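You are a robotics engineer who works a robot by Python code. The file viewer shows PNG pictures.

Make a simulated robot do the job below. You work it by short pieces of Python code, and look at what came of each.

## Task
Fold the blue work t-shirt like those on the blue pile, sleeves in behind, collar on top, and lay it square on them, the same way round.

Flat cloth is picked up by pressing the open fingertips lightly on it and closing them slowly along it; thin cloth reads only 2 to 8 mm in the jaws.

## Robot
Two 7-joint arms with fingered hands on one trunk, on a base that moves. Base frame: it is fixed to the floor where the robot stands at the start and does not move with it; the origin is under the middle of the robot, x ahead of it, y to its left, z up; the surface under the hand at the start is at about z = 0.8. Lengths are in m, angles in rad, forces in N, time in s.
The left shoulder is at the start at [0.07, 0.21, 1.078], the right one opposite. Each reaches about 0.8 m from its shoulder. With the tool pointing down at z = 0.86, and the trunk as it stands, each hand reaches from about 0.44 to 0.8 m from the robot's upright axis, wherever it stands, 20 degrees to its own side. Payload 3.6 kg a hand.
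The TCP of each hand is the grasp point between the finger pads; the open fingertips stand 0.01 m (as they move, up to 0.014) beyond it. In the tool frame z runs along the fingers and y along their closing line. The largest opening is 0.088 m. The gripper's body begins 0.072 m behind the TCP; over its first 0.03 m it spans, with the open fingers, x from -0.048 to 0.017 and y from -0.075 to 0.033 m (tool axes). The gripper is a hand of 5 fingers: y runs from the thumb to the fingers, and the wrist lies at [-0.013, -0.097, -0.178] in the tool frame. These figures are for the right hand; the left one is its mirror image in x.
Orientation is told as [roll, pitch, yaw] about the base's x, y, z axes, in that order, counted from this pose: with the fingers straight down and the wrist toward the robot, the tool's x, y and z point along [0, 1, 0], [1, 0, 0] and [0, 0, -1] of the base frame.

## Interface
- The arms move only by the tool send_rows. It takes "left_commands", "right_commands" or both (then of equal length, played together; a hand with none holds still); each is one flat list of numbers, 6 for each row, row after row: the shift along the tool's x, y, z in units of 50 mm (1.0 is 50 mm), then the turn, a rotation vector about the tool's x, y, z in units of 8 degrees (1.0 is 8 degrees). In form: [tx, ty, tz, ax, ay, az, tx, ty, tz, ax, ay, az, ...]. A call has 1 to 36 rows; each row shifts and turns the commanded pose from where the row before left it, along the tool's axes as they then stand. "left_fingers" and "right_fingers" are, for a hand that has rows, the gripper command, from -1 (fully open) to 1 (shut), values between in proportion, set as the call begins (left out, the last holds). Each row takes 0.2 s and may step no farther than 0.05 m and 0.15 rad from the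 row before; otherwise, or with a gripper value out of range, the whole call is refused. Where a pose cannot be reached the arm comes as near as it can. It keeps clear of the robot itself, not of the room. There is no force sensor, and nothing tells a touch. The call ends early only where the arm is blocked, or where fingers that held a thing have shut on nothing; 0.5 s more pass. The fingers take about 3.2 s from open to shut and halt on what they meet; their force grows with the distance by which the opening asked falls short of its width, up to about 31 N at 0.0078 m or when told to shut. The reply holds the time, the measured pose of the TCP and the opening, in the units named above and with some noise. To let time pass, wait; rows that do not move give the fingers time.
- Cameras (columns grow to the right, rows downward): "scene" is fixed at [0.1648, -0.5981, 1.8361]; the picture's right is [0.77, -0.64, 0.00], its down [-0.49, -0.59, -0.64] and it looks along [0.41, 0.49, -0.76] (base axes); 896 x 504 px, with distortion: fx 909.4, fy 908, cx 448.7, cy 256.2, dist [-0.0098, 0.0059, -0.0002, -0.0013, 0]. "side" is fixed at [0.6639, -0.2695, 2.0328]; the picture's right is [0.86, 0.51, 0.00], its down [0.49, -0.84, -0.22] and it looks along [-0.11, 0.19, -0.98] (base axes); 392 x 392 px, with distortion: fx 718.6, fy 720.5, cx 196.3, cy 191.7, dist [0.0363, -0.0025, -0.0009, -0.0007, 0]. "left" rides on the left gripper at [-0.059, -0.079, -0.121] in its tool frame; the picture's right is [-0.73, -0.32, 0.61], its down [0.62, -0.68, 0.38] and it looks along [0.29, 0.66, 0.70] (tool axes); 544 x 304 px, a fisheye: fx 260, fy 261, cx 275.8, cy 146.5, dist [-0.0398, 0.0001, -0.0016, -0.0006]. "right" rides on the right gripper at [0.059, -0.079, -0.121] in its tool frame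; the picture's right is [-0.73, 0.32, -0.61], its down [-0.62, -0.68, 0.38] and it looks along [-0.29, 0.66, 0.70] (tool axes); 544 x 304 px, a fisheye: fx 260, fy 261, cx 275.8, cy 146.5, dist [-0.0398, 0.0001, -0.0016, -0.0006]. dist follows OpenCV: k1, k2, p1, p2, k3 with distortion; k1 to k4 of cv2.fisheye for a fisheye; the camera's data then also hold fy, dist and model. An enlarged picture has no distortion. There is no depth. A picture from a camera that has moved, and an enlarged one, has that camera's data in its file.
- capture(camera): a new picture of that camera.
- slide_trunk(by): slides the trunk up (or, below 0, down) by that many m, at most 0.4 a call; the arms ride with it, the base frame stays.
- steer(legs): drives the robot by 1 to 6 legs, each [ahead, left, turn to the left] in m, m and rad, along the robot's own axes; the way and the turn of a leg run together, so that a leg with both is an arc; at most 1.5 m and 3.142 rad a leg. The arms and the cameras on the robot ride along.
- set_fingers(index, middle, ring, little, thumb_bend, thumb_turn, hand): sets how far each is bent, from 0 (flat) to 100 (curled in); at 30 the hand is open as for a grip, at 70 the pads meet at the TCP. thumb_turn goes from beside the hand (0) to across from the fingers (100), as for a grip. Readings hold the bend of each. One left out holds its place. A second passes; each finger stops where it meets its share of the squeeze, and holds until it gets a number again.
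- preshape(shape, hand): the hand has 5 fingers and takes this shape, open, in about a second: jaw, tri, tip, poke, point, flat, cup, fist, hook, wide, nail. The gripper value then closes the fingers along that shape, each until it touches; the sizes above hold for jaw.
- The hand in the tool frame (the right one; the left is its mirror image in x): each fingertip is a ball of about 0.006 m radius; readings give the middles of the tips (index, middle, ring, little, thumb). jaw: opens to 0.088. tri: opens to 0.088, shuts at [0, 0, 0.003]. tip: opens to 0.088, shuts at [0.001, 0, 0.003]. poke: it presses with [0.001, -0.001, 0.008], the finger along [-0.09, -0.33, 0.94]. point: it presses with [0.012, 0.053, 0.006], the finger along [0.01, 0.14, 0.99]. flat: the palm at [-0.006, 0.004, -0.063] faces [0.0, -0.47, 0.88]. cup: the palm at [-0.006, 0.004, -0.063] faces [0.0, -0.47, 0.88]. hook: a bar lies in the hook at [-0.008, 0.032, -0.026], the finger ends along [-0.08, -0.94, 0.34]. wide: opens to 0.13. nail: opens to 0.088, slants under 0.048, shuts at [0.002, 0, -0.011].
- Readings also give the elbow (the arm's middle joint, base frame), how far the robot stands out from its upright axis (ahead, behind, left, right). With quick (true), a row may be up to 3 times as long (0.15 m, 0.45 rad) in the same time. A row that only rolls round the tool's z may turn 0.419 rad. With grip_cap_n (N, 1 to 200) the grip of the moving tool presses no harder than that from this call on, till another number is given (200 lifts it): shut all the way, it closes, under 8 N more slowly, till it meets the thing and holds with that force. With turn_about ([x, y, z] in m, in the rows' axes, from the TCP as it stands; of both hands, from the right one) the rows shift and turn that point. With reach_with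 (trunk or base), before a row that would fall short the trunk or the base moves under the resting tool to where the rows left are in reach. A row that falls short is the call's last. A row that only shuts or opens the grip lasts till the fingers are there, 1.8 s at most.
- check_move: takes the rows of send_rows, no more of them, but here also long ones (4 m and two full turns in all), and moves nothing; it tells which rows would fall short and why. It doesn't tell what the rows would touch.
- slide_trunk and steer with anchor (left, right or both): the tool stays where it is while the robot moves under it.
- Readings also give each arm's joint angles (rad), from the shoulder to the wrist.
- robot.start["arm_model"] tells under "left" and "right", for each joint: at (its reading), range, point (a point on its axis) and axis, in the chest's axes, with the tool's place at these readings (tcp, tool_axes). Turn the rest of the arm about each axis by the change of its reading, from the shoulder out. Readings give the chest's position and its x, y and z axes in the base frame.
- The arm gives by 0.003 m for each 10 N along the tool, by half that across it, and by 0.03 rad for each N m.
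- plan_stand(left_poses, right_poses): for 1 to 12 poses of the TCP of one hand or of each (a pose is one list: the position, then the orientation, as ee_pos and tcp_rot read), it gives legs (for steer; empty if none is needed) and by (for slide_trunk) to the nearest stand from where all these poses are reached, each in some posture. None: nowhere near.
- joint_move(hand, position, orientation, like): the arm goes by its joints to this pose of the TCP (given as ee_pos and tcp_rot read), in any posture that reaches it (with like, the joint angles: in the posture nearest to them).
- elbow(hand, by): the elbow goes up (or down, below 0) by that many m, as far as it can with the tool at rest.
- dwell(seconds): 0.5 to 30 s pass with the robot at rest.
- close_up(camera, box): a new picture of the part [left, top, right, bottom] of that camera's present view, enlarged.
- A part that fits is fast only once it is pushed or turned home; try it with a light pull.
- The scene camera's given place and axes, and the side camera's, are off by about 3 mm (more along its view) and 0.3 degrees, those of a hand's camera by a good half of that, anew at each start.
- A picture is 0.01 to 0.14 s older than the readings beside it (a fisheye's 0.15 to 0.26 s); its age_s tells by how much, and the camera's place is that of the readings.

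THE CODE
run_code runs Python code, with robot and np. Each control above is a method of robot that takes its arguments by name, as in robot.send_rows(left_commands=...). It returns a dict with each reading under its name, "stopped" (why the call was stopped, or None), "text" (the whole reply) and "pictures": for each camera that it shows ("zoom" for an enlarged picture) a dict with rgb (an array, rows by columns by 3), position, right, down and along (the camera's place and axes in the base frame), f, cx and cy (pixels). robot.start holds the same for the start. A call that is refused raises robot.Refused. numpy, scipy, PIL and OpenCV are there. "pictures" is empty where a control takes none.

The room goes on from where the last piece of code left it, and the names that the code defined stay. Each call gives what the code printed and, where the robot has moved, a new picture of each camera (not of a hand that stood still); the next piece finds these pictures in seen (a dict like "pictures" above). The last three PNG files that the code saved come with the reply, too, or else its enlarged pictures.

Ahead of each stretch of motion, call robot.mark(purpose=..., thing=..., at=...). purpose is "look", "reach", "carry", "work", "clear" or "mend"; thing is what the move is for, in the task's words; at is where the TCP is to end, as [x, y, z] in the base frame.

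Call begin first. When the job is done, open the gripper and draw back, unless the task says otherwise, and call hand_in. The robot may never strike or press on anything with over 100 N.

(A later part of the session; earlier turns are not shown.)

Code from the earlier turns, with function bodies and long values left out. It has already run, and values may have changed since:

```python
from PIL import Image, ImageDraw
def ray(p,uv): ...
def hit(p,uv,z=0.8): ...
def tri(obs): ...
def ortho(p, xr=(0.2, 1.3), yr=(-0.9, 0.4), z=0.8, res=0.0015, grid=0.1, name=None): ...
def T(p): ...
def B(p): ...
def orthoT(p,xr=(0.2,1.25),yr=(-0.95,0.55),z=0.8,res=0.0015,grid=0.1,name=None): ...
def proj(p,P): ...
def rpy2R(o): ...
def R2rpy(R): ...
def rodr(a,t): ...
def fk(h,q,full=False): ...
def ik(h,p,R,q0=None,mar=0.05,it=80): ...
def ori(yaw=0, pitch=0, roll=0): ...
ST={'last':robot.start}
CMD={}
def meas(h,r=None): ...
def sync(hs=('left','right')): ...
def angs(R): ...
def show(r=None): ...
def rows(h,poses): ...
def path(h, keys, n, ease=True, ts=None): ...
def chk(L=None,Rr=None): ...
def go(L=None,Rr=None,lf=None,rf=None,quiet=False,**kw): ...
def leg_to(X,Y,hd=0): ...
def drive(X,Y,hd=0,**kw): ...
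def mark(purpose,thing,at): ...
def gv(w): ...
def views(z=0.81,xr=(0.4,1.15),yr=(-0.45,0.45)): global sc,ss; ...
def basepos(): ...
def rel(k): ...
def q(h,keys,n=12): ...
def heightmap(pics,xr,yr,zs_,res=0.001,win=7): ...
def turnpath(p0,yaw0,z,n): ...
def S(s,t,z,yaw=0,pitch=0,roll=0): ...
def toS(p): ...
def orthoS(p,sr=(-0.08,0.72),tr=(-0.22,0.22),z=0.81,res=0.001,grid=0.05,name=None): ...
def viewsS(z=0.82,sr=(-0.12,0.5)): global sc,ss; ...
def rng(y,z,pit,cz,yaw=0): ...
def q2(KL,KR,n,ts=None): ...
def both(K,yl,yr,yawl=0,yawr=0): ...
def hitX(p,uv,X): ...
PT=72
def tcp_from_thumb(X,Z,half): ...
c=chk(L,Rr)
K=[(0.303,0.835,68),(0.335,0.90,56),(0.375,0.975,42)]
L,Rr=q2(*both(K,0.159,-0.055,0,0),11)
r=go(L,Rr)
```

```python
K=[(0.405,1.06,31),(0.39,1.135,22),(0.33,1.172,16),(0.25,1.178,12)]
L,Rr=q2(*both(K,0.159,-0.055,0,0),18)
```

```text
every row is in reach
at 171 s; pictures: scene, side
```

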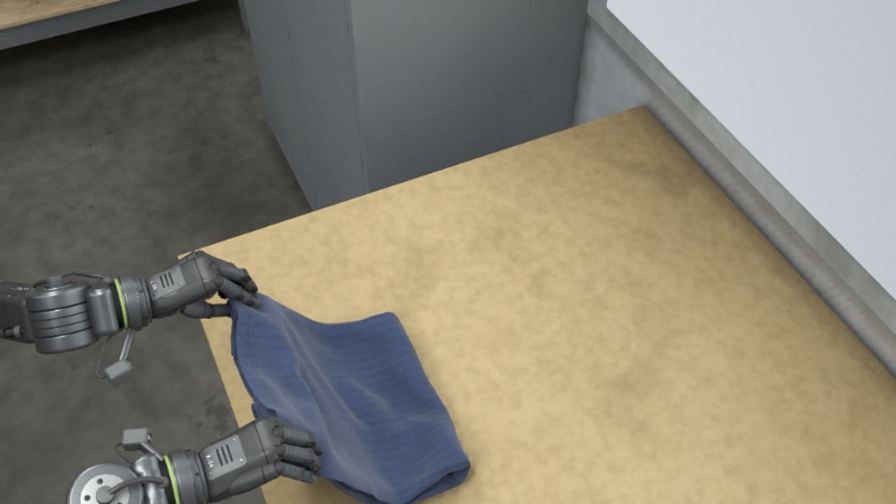

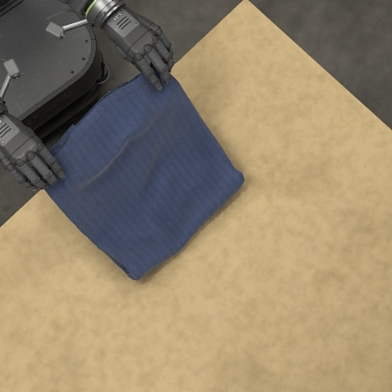

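```python
r=go(L,Rr); print(r['left_bend'],r['right_bend'])
zl2=robot.close_up(camera='left',box=[240,100,540,304])['pictures']['zoom']
zr2=robot.close_up(camera='right',box=[5,100,305,304])['pictures']['zoom']
za=robot.close_up(camera='scene',box=[0,150,400,504])['pictures']['zoom']
```

```text
t 175.6 stopped None base [-0.2399  0.1058] hd -6.36 chest z 1.1584
  left [0.2488 0.1585 1.1783] [-0.1 12.4 -0.2] w 0.0 err [-1.2 -0.5  0.3] q [2.475, 0.656, -1.95, 2.129, 1.401, -1.339, 1.571] elb [0.04 0.45 1.36]
  right [ 0.2479 -0.0553  1.178 ] [-0.1 12.4 -0. ] w 0.0 err [-2.1 -0.3  0. ] q [2.096, 0.784, -1.574, 2.072, 1.271, -1.395, 1.229] elb [-0.01 -0.33  1.28]
[66.0, 70.0, 73.0, 72.0, 69.0, 100.0] [70.0, 71.0, 72.0, 72.0, 67.0, 100.0]
at 176 s; pictures: scene, right, left, side, 258_zoom.png, 259_zoom.png, 260_zoom.png
```

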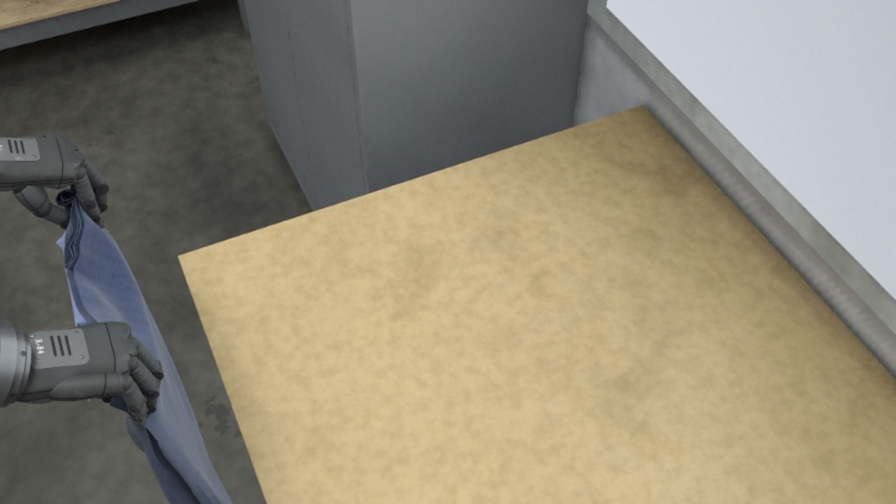

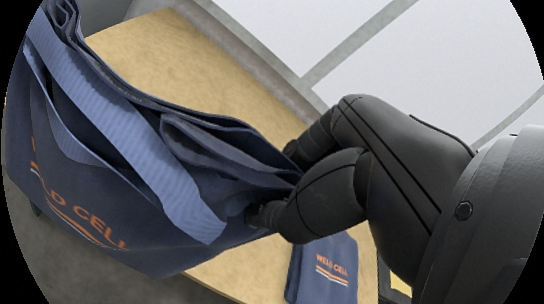

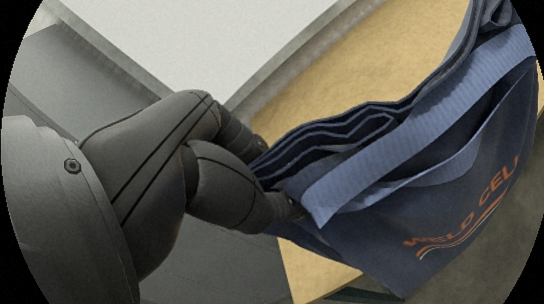

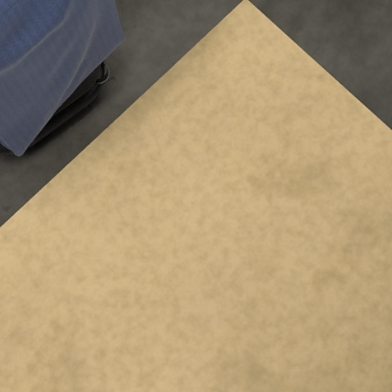

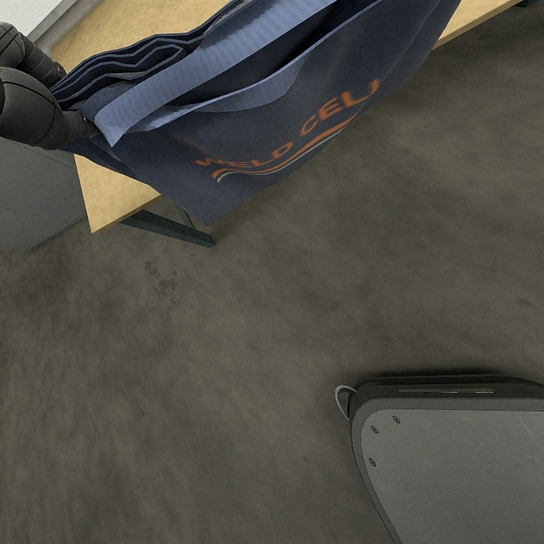

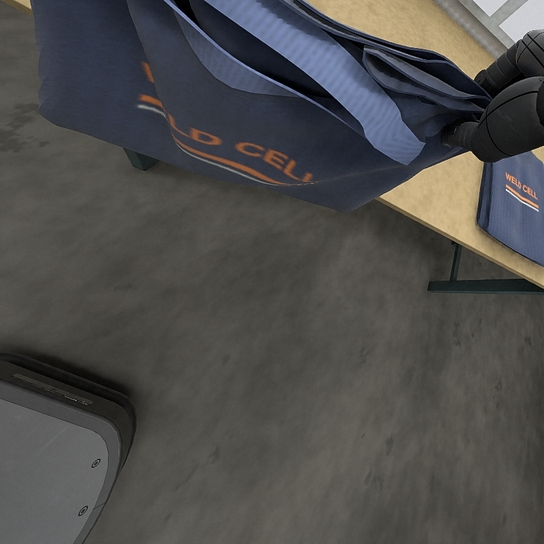

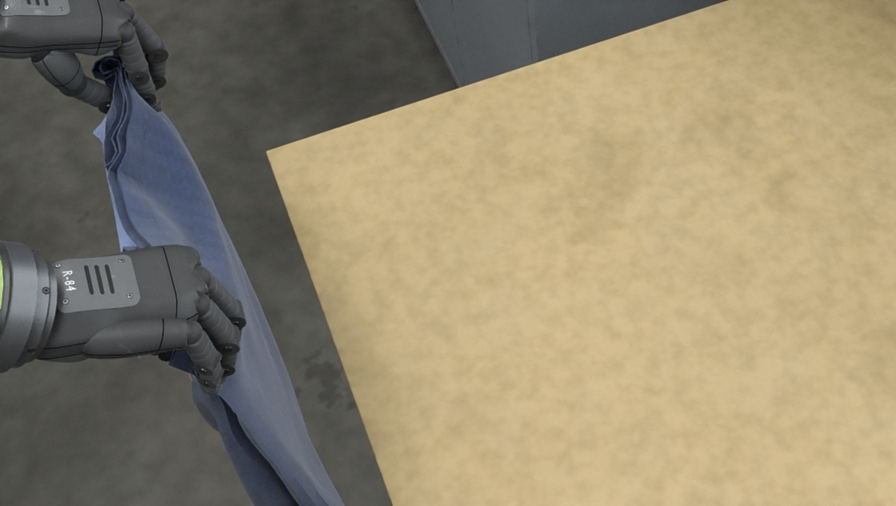

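```python
sd=seen['side']
for k,o in dict(botR=[(sd,(19,155)),(zr2,(340,210))],botL=[(sd,(121,42)),(zr2,(40,115)),(zl2,(207,226))]).items():
    X,e=tri(o); print(k,T(X).round(4),np.round(e,4))
zp2=robot.close_up(camera='right',box=[270,215,380,304])['pictures']['zoom']
orthoT(zp2,xr=(0.28,0.78),yr=(-0.78,-0.28),z=0.83,res=0.0007,grid=0.05,name='a.png'); Image.fromarray(zp2['rgb']).save('b.png')
```

```text
botR [ 0.2586 -0.0769  0.8439] [0.0059 0.0059]
botL [0.2271 0.2005 0.8621] [0.0146 0.0253 0.012 ]
at 176 s; pictures: a.png, b.png
```

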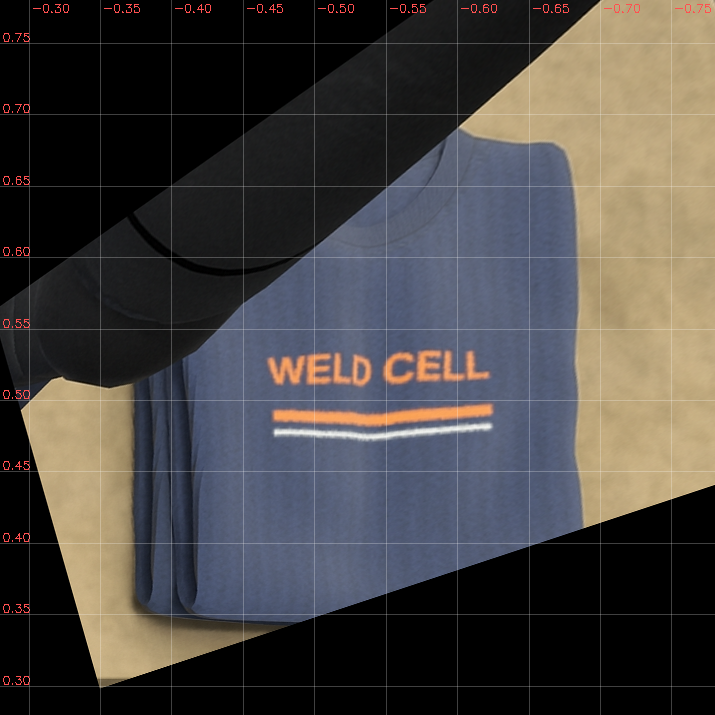

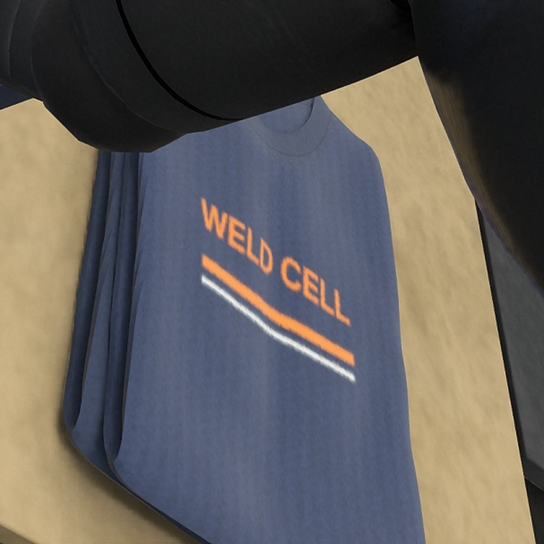

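```python
za=robot.close_up(camera='scene',box=[0,480,480,504])['pictures']['zoom']
zs2=robot.close_up(camera='side',box=[0,10,170,180])['pictures']['zoom']
print(proj(za,B([0.255,-0.08,0.88])),proj(za,B([0.255,-0.08,0.85])))
```

```text
[413.03409781 574.65925338] [422.72576156 594.71198186]
at 176 s; pictures: 263_zoom.png, 264_zoom.png
```

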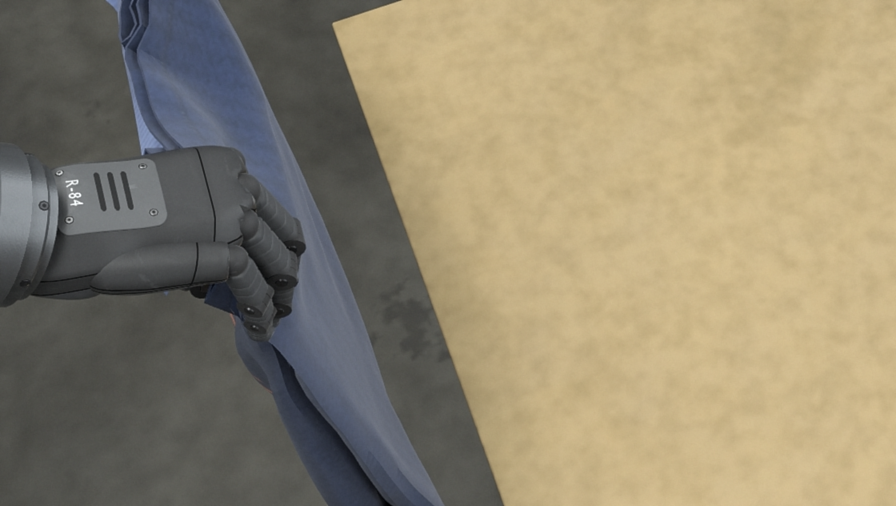

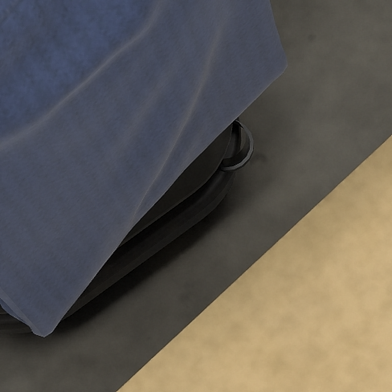

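```python
for X in (0.24,0.25,0.26,0.27,0.28): print(X,hitX(zs2,(47,336),X),hitX(zs2,(287,66),X))
for z in (0.85,0.88,0.9): print(z,T(hit(zr2,(340,210),z)[0]).round(3),T(hit(zr2,(40,115),z)[0]).round(3),T(hit(zl2,(207,226),z)[0]).round(3))
```

```text
0.24 [ 0.24   -0.0695  0.7809] [0.24   0.1997 0.8622]
0.25 [ 0.25   -0.07    0.8074] [0.25   0.1936 0.8871]
0.26 [ 0.26   -0.0704  0.834 ] [0.26   0.1874 0.912 ]
0.27 [ 0.27   -0.0709  0.8606] [0.27   0.1812 0.9368]
0.28 [ 0.28   -0.0713  0.8872] [0.28   0.1751 0.9617]
0.85 [ 0.255 -0.081  0.85 ] [0.216 0.23  0.85 ] [0.233 0.192 0.85 ]
0.88 [ 0.248 -0.075  0.88 ] [0.211 0.214 0.88 ] [0.227 0.185 0.88 ]
0.9 [ 0.243 -0.071  0.9  ] [0.208 0.204 0.9  ] [0.223 0.181 0.9  ]
at 176 s; pictures: none, as the robot has not moved
```

```python
zw=robot.close_up(camera='right',box=[60,290,480,304])['pictures']['zoom']
Image.fromarray(zw['rgb']).save('b.png')
orthoT(zw,xr=(-0.7,0.6),yr=(-1.4,0.3),z=0.0,res=0.0025,grid=0.1,name='a.png');
```

```text
at 176 s; pictures: b.png, a.png
```

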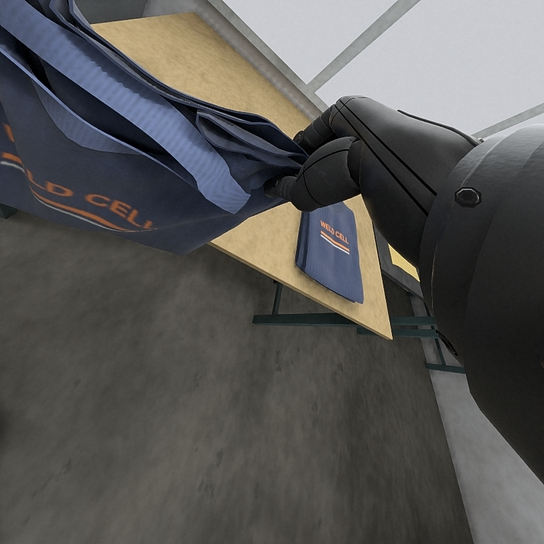

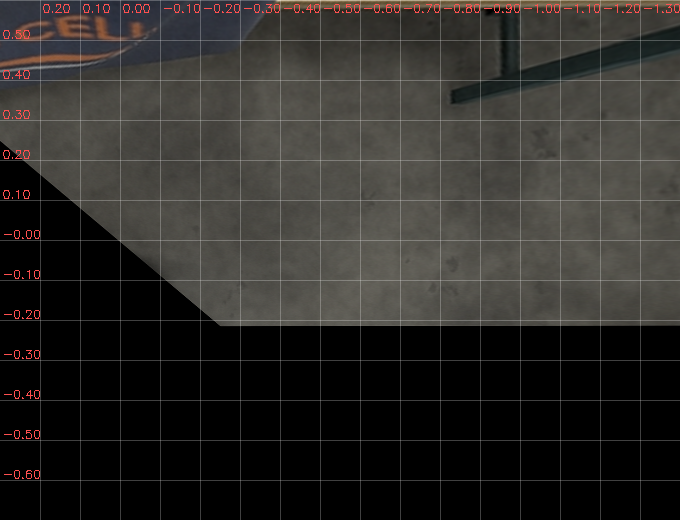

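```python
r=robot.slide_trunk(by=0.035); ST['last']=r; sync()
r=drive(-0.055,-0.492,-6.0); print(r['left_bend'],r['right_bend'])
zl2=robot.close_up(camera='left',box=[260,130,540,304])['pictures']['zoom']
zr2=robot.close_up(camera='right',box=[5,130,285,304])['pictures']['zoom']
```

```text
t 181.8 stopped None base [-0.0667 -0.4971] hd -6.3 chest z 1.1938
  left [ 0.4235 -0.4419  1.2135] [ 0.2 12.3 -0.1] w 0.0 err [0. 0. 0.] q [2.48, 0.656, -1.953, 2.131, 1.405, -1.337, 1.571] elb [ 0.21 -0.15  1.39]
  right [ 0.4242 -0.6565  1.2124] [ 0.3 12.2 -0. ] w 0.0 err [0. 0. 0.] q [2.098, 0.784, -1.574, 2.073, 1.272, -1.395, 1.227] elb [ 0.16 -0.93  1.31]
[66.0, 70.0, 73.0, 72.0, 69.0, 100.0] [70.0, 71.0, 72.0, 72.0, 67.0, 100.0]
at 182 s; pictures: scene, right, left, side, 268_zoom.png, 269_zoom.png
```

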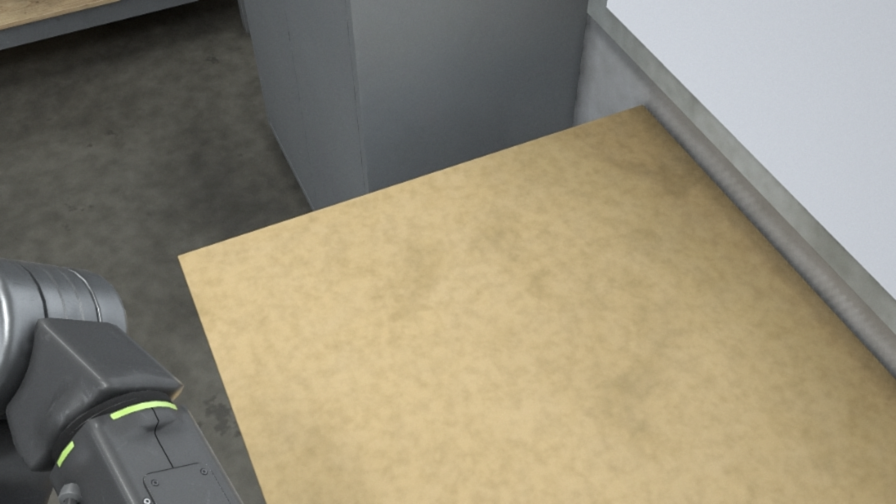

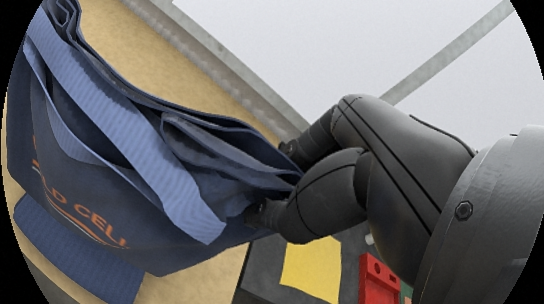

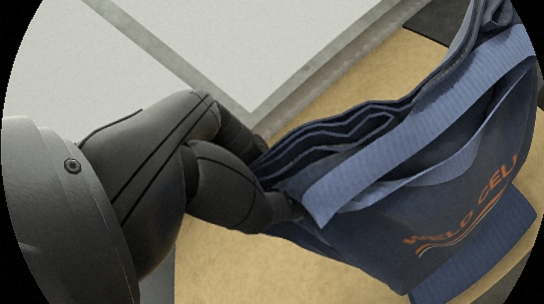

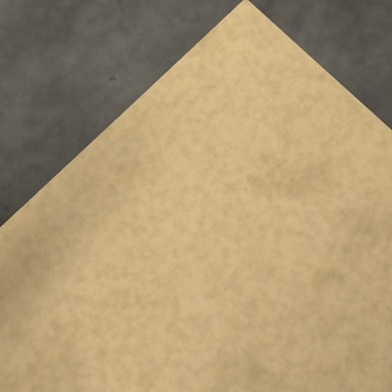

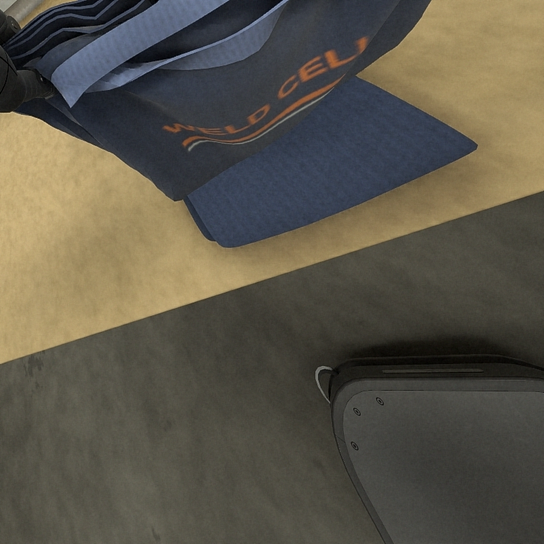

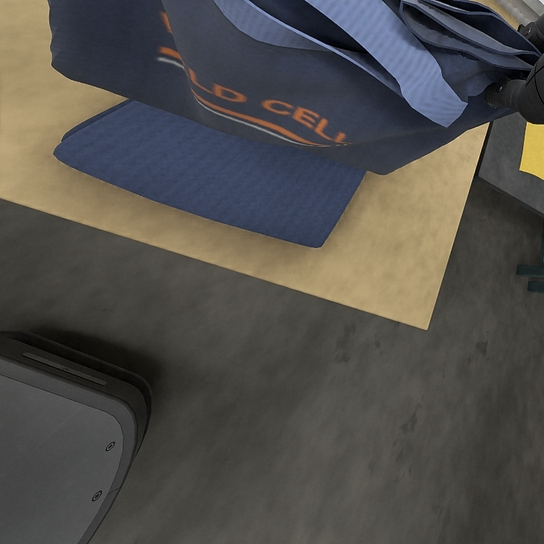

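```python
for k,o in dict(pileNR=[(zl2,(478,147)),(zr2,(321,248))],pileNL=[(zl2,(224,246)),(zr2,(54,153))],botL=[(zl2,(178,201)),(zr2,(52,66))]).items():
    X,e=tri(o); print(k,T(X).round(4),np.round(e,4))
print('edge',T(hit(zl2,(300,270),0.8)[0]).round(4),T(hit(zr2,(200,260),0.8)[0]).round(4),'corner',T(hit(zr2,(428,329),0.8)[0]).round(4))
orthoT(zl2,xr=(0.28,0.55),yr=(-0.78,-0.32),z=0.828,res=0.0007,grid=0.02,name='a.png'); orthoT(zr2,xr=(0.28,0.55),yr=(-0.78,-0.32),z=0.828,res=0.0007,grid=0.02,name='b.png');
```

```text
pileNR [ 0.3565 -0.6839  0.8223] [0.0019 0.0019]
pileNL [ 0.351  -0.4209  0.8433] [0.0023 0.0023]
botL [ 0.3763 -0.4352  1.0102] [0.0021 0.0021]
edge [ 0.3183 -0.4735  0.8   ] [ 0.3157 -0.5811  0.8   ] corner [ 0.3193 -0.8873  0.8   ]
at 182 s; pictures: a.png, b.png
```

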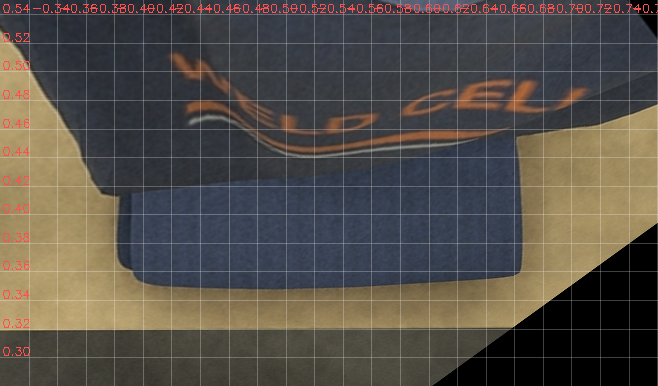

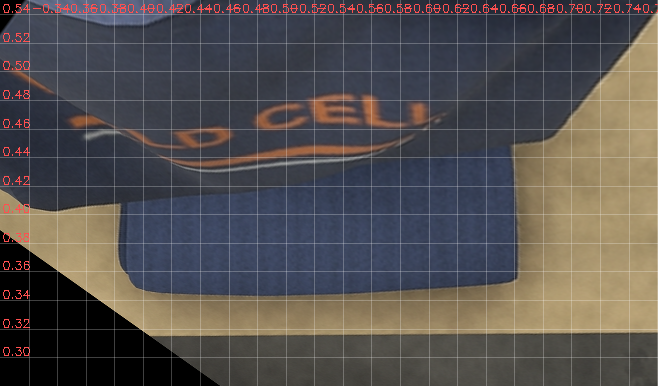

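```python
def both2(K,yaw=0,dx=0.003):
    return [[k[0]-dx,k[3]+0.107,k[1],yaw,k[2],0] for k in K],[[k[0]+dx,k[3]-0.107,k[1],yaw,k[2],0] for k in K]
K=[(0.375,1.195,8,-0.546),(0.350,1.165,4,-0.545),(0.350,1.135,2,-0.545)]
L,Rr=q2(*both2(K),12)
sv=dict(CMD)
K2=[(0.395,1.088,-4,-0.544),(0.462,1.024,-12,-0.542)]
Lx,Rx=q2(*both2(K+K2),24)
```

```text
every row is in reach
every row is in reach
at 182 s; pictures: scene, side
```

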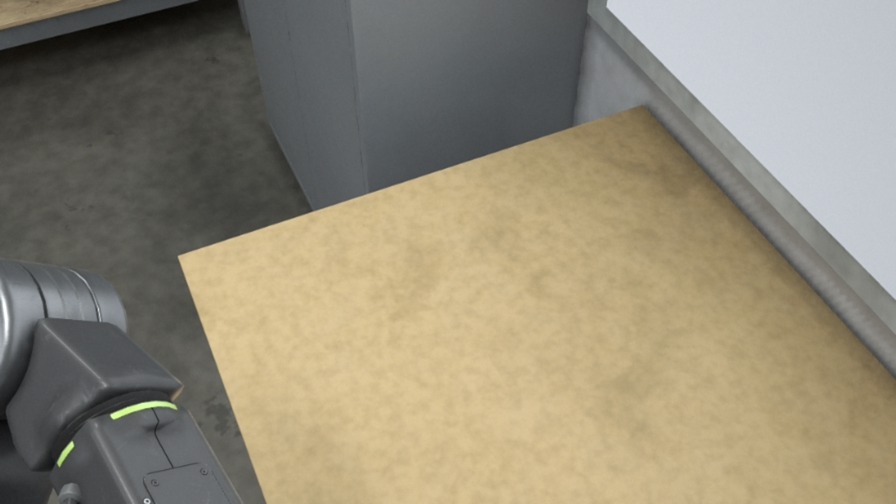

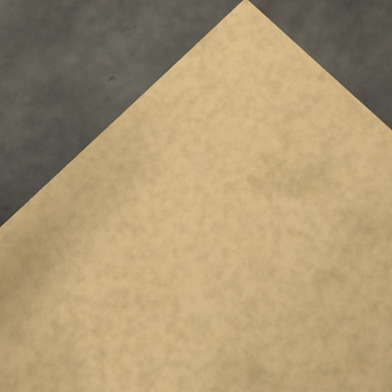

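```python
r=go(Lx,Rx); print(r['left_bend'],r['right_bend'])
zl2=robot.close_up(camera='left',box=[260,200,540,304])['pictures']['zoom']
zr2=robot.close_up(camera='right',box=[5,200,285,304])['pictures']['zoom']
```

```text
t 188.0 stopped None base [-0.0667 -0.4971] hd -6.3 chest z 1.1941
  left [ 0.4586 -0.4342  1.0243] [ -0.2 -11.8   0. ] w 0.0 err [-0.4  0.8  0.3] q [2.138, 0.569, -2.196, 1.918, 1.466, -1.056, 1.443] elb [ 0.28 -0.17  1.33]
  right [ 0.4642 -0.6481  1.0239] [  0.1 -11.8   0.1] w 0.0 err [-0.8  0.9 -0.1] q [2.005, 0.55, -2.059, 1.77, 1.477, -1.045, 1.14] elb [ 0.22 -0.88  1.3 ]
[66.0, 70.0, 73.0, 72.0, 69.0, 100.0] [70.0, 71.0, 72.0, 72.0, 67.0, 100.0]
at 188 s; pictures: scene, right, left, side, 275_zoom.png, 276_zoom.png
```

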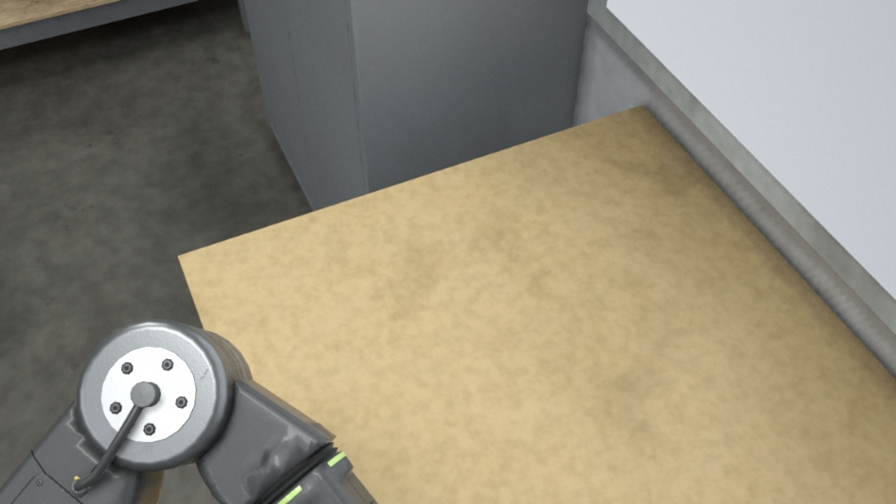

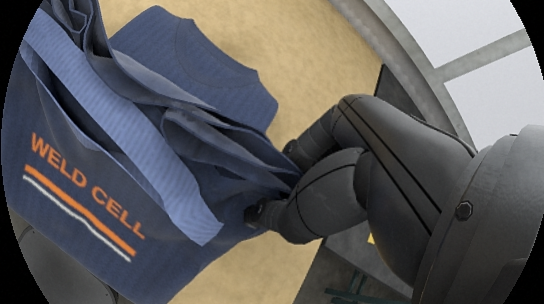

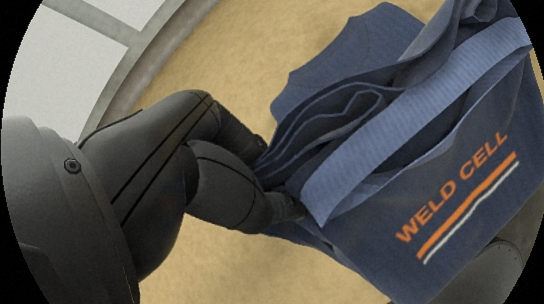

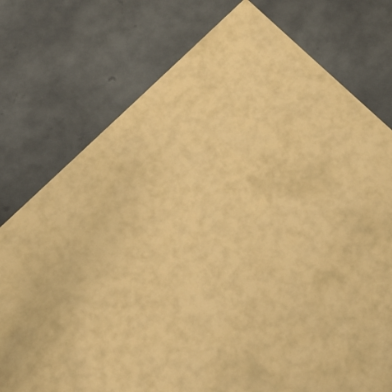

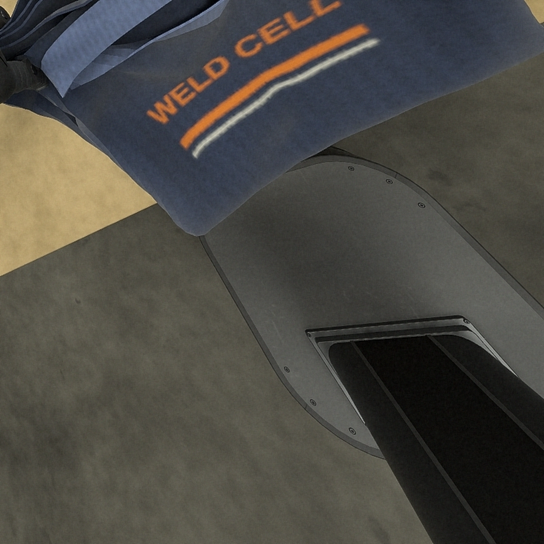

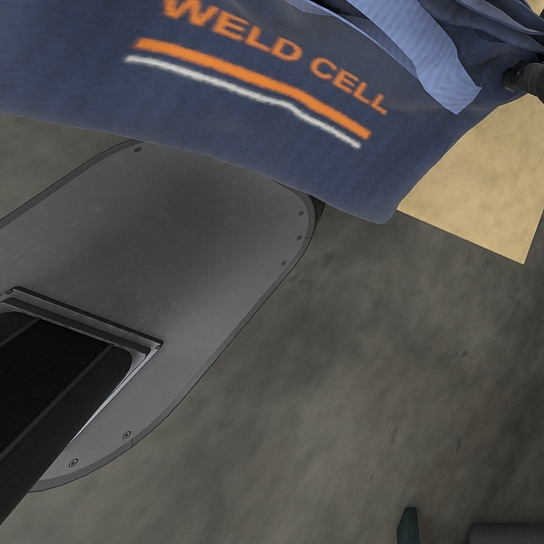

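```python
for z in (0.84,0.86,0.88): print(z,[T(hit(zl2,uv,z)[0])[:2].round(3) for uv in [(195,236),(330,147),(540,52)]],[T(hit(zr2,uv,z)[0])[:2].round(3) for uv in [(0,112),(200,150),(385,224)]])
Pc=dict(seen)
zl3=robot.close_up(camera='left',box=[265,0,435,130])['pictures']['zoom']
zr3=robot.close_up(camera='right',box=[105,0,285,140])['pictures']['zoom']
for k,o in dict(barL=[(zl2,(181,143)),(zr2,(137,46))],barR=[(zl2,(367,29)),(zr2,(370,137))]).items():
    X,e=tri(o); print(k,T(X).round(4),np.round(e,4))
```

```text
0.84 [array([ 0.297, -0.42 ]), array([ 0.316, -0.553]), array([ 0.318, -0.681])] [array([ 0.295, -0.432]), array([ 0.314, -0.526]), array([ 0.316, -0.683])]
0.86 [array([ 0.304, -0.425]), array([ 0.322, -0.549]), array([ 0.324, -0.669])] [array([ 0.302, -0.442]), array([ 0.32, -0.53]), array([ 0.322, -0.677])]
0.88 [array([ 0.311, -0.43 ]), array([ 0.328, -0.545]), array([ 0.329, -0.657])] [array([ 0.31 , -0.452]), array([ 0.326, -0.534]), array([ 0.328, -0.671])]
barL [ 0.3667 -0.4677  0.8937] [0.0034 0.0034]
barR [ 0.3765 -0.6172  0.8837] [0.0009 0.0009]
at 188 s; pictures: 278_zoom.png, 279_zoom.png
```

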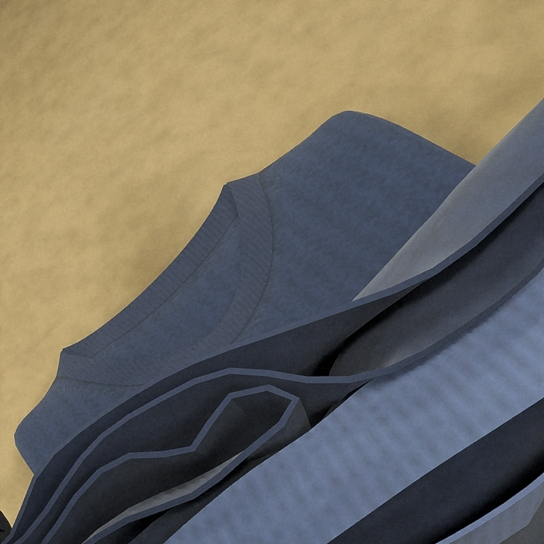

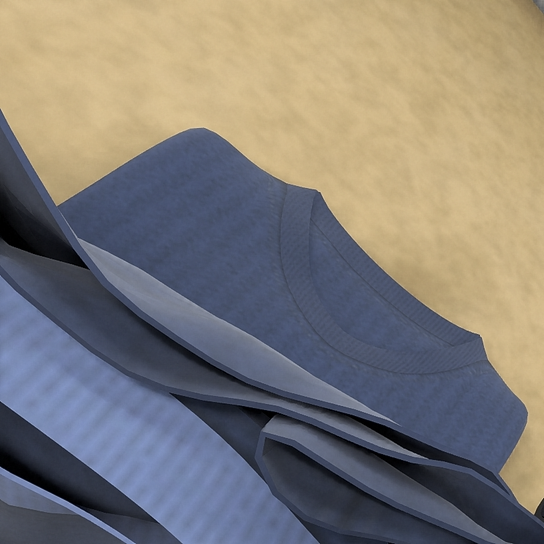

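```python
for k,o in dict(tipL=[(zl3,(62,349)),(zr3,(319,191))],tipR=[(zl3,(224,184)),(zr3,(481,336))],shL=[(zl3,(15,437)),(zr3,(200,128))],shR=[(zl3,(347,111)),(zr3,(527,410))]).items():
    X,e=tri(o); print(k,T(X).round(4),np.round(e,4))
zl4=robot.close_up(camera='left',box=[270,150,380,260])['pictures']['zoom']
zr4=robot.close_up(camera='right',box=[180,150,290,260])['pictures']['zoom']
```

```text
tipL [ 0.6973 -0.4659  0.8306] [0.0019 0.0019]
tipR [ 0.7086 -0.6098  0.8245] [0.0019 0.0019]
shL [ 0.6582 -0.4068  0.8435] [0.0019 0.0019]
shR [ 0.6655 -0.6669  0.8473] [0.0005 0.0005]
at 188 s; pictures: 280_zoom.png, 281_zoom.png
```

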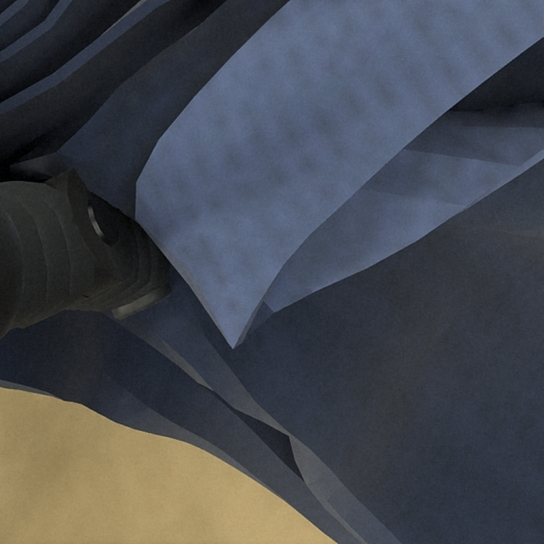

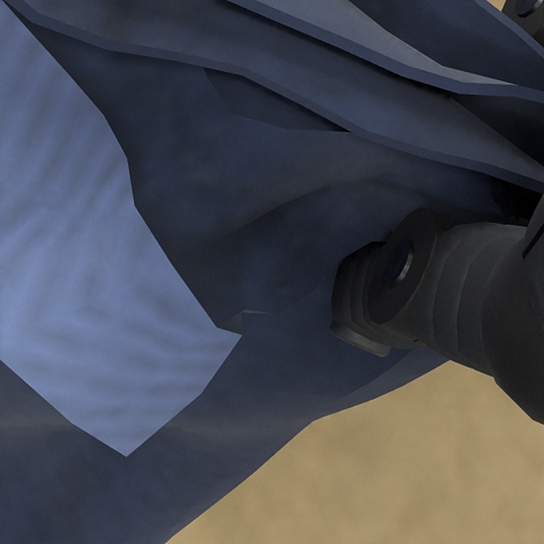

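```python
b=basepos(); r=drive(b[0]+0.112,b[1]+0.002,-6.3)
K=[(0.605,0.965,-22,-0.540),(0.626,0.905,-30,-0.539),(0.630,0.875,-34,-0.539)]
L,Rr=q2(*both2(K,0,0.004),12)
```

```text
t 190.1 stopped None base [ 0.0436 -0.4923] hd -6.19 chest z 1.1941
  left [ 0.5696 -0.4315  1.0243] [ -0.2 -11.7   0. ] w 0.0 err [0. 0. 0.] q [2.138, 0.569, -2.196, 1.918, 1.464, -1.056, 1.445] elb [ 0.39 -0.17  1.32]
  right [ 0.5752 -0.6457  1.0246] [  0.1 -11.7   0. ] w 0.0 err [0. 0. 0.] q [2.005, 0.55, -2.059, 1.77, 1.477, -1.045, 1.14] elb [ 0.33 -0.87  1.3 ]
every row is in reach
at 190 s; pictures: scene, right, left, side
```

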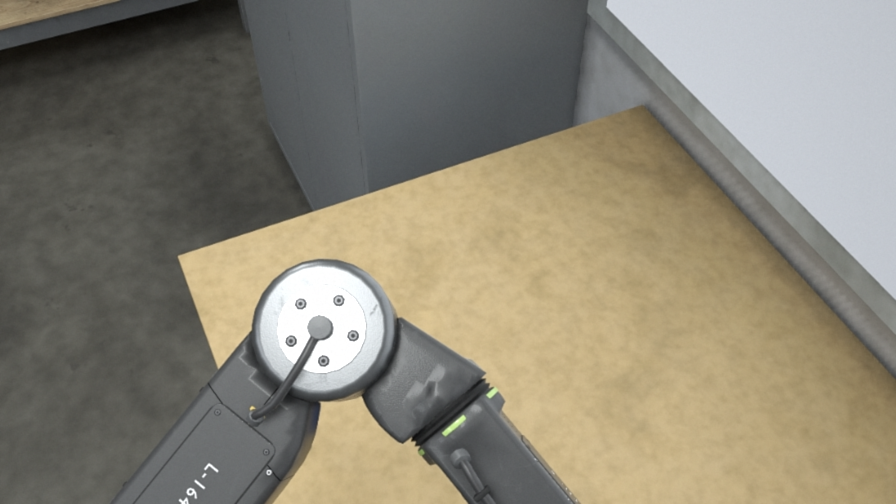

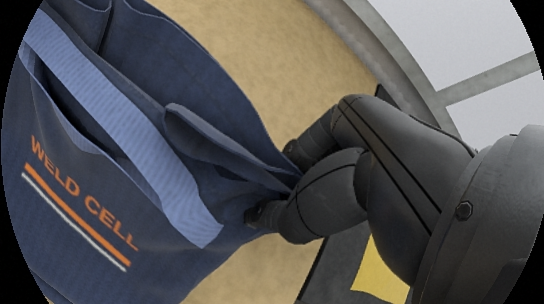

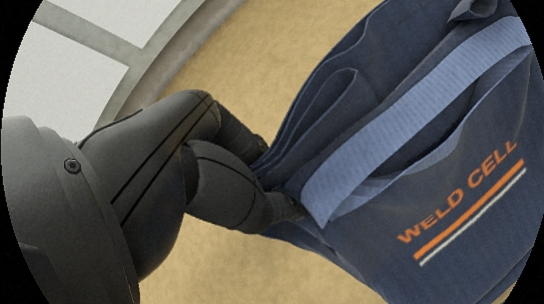

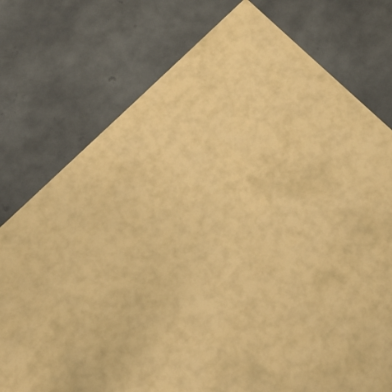

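```python
def nearview(z=0.86):
    global zl2,zr2
    zl2=robot.close_up(camera='left',box=[300,240,540,304])['pictures']['zoom']
    zr2=robot.close_up(camera='right',box=[5,240,245,304])['pictures']['zoom']
    a=orthoT(zl2,xr=(0.26,0.66),yr=(-0.76,-0.34),z=z,res=0.0008,grid=0.05,name='a.png'); orthoT(zr2,xr=(0.26,0.66),yr=(-0.76,-0.34),z=z,res=0.0008,grid=0.05,name='b.png')
    Image.fromarray(np.concatenate([zl2['rgb'],zr2['rgb']],1)).save('c.png')
nearview()
```

```text
at 190 s; pictures: a.png, b.png, c.png
```

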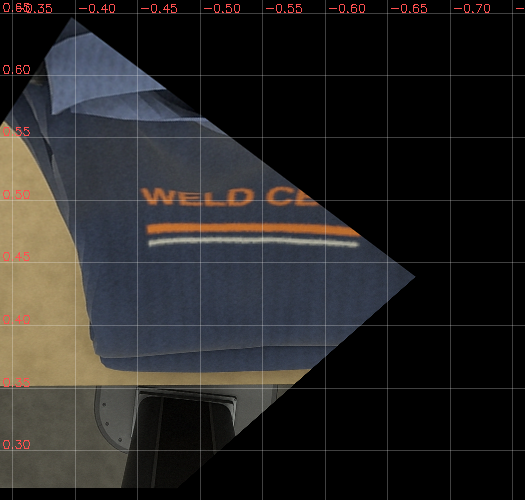

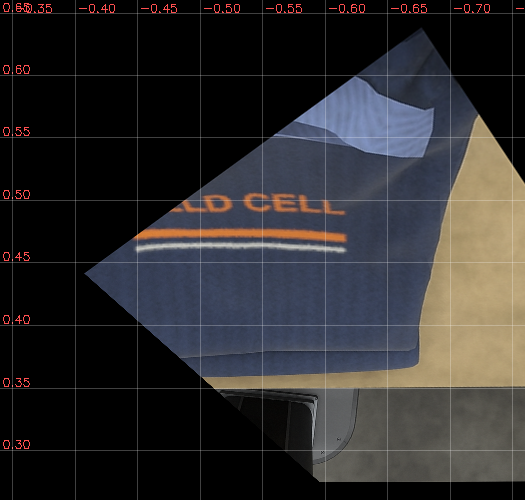

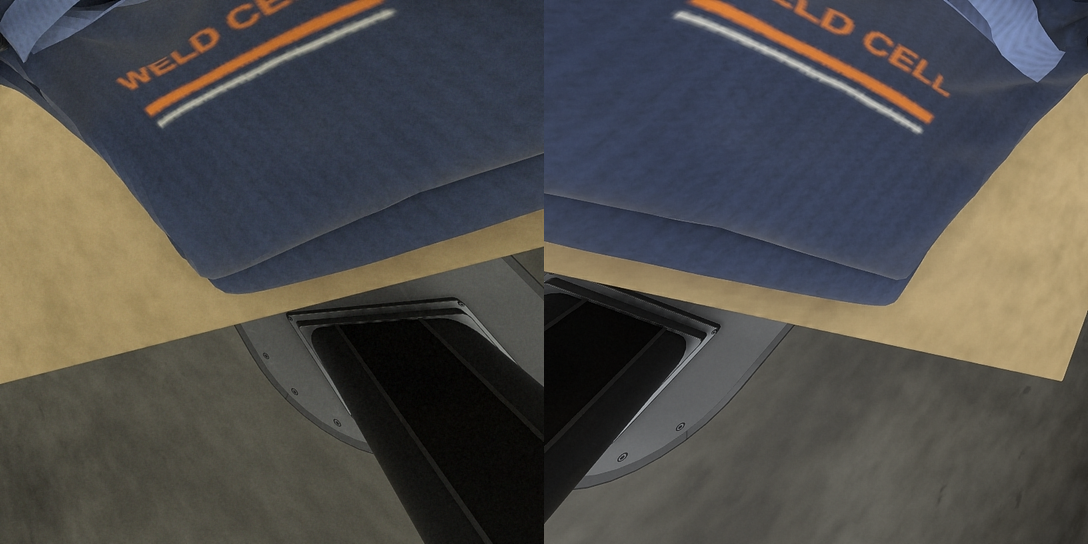

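```python
Ka=[(0.50,1.082,-17,-0.541),(0.42,1.122,-21,-0.544),(0.365,1.142,-23,-0.546),(0.337,1.140,-23,-0.547),(0.337,1.114,-23,-0.547)]
La,Ra=q2(*both2(Ka,0,0.003),20)
```

```text
every row is in reach
at 190 s; pictures: scene, side
```

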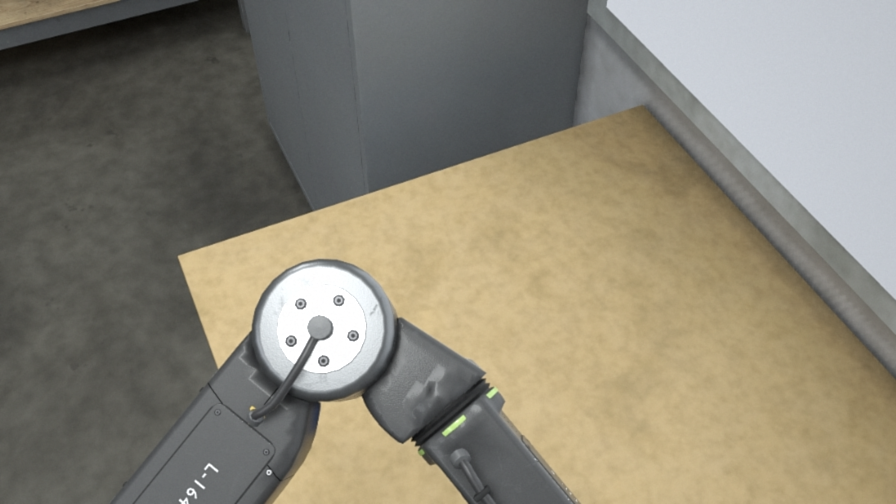

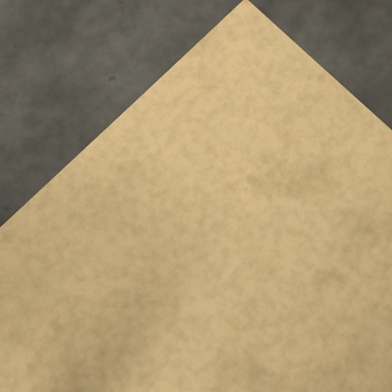

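```python
Ka=[(0.50,1.082,-16,-0.541),(0.42,1.122,-19,-0.544),(0.365,1.142,-20,-0.545),(0.340,1.140,-20,-0.545),(0.340,1.112,-20,-0.545)]
La,Ra=q2(*both2(Ka,0,0.003),20)
mark('mend','folded blue work t-shirt, laid again square on the pile',[0.625,-0.433,0.87])
r=go(La,Ra)
zl2=robot.close_up(camera='left',box=[260,200,540,304])['pictures']['zoom']
zr2=robot.close_up(camera='right',box=[5,200,285,304])['pictures']['zoom']
Kb=[(0.385,1.085,-20,-0.544),(0.46,1.04,-22,-0.543),(0.535,0.985,-26,-0.541)]
Lb,Rb=q2(*both2(Kb,0,0.003),14)
```

```text
every row is in reach
t 194.7 stopped None base [ 0.0435 -0.4924] hd -6.19 chest z 1.1939
  left [ 0.3369 -0.4378  1.1122] [ -0.1 -20.    0.1] w 0.0 err [-0.1  0.2  0.2] q [2.62, 0.613, -2.007, 2.499, 1.997, -1.171, 1.758] elb [ 0.3  -0.15  1.42]
  right [ 0.3431 -0.6522  1.1115] [  0.1 -19.9   0.1] w 0.0 err [ 0.1 -0.2 -0.5] q [2.578, 0.82, -2.089, 2.475, 1.901, -1.206, 1.368] elb [ 0.2  -0.93  1.38]
every row is in reach
at 195 s; pictures: scene, right, left, side, 291_zoom.png, 292_zoom.png
```

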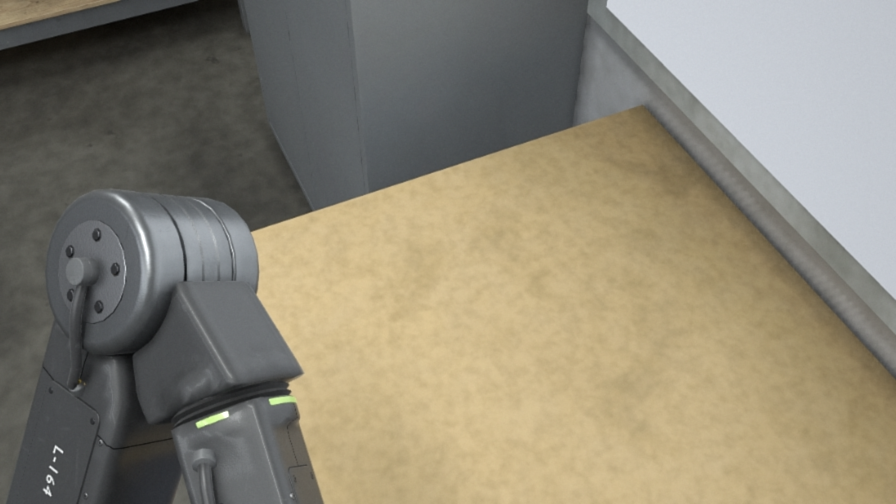

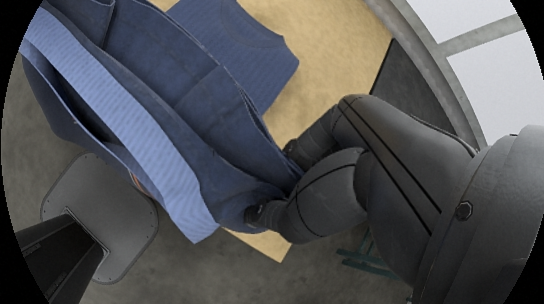

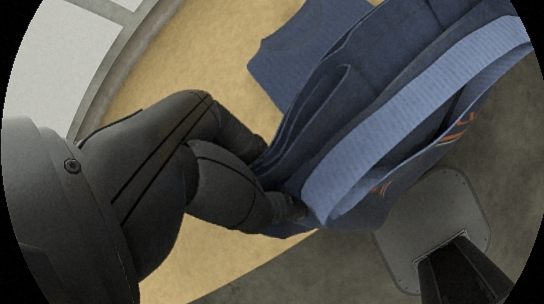

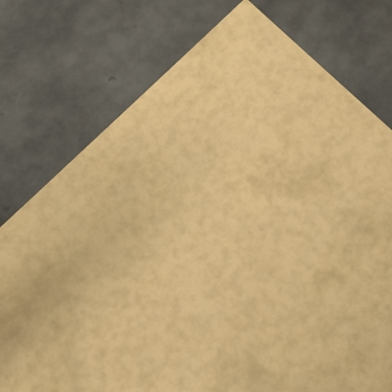

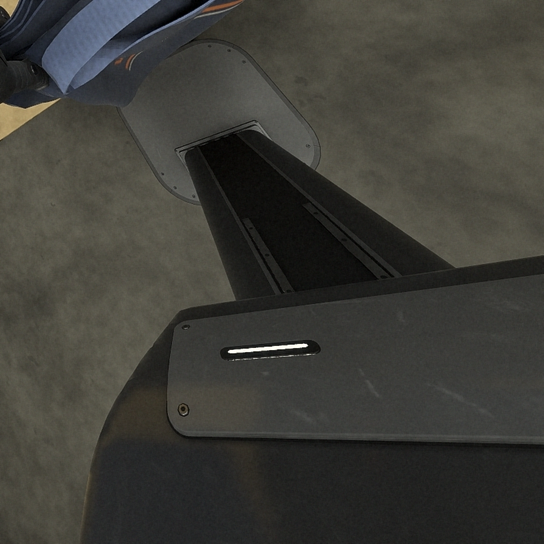

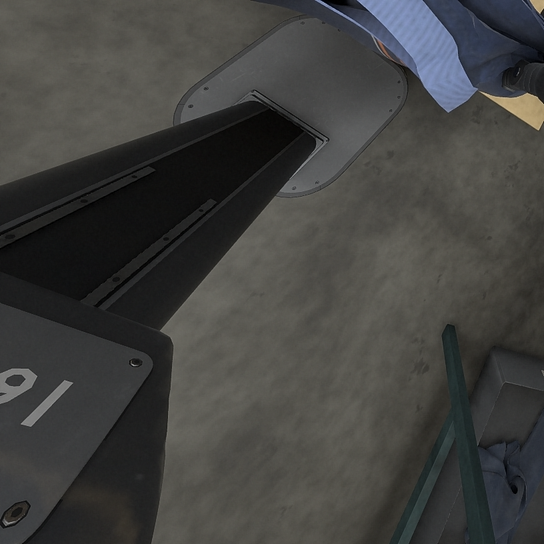

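```python
r=go(Lb,Rb); print(r['left_bend'],r['right_bend'])
nearview()
```

```text
t 198.5 stopped None base [ 0.0435 -0.4924] hd -6.19 chest z 1.1935
  left [ 0.5321 -0.4338  0.9847] [ -0.3 -26.   -0.2] w 0.0 err [ 0.1  0.2 -0.3] q [2.065, 0.545, -2.217, 1.873, 1.688, -1.054, 1.318] elb [ 0.4  -0.18  1.31]
  right [ 0.5382 -0.6481  0.9843] [  0.1 -26.1   0. ] w 0.0 err [ 0.2 -0.1 -0.7] q [2.037, 0.471, -2.222, 1.719, 1.775, -1.009, 0.998] elb [ 0.34 -0.85  1.3 ]
[66.0, 71.0, 73.0, 72.0, 69.0, 100.0] [70.0, 71.0, 72.0, 72.0, 67.0, 100.0]
at 199 s; pictures: scene, right, left, side, a.png, b.png, c.png
```

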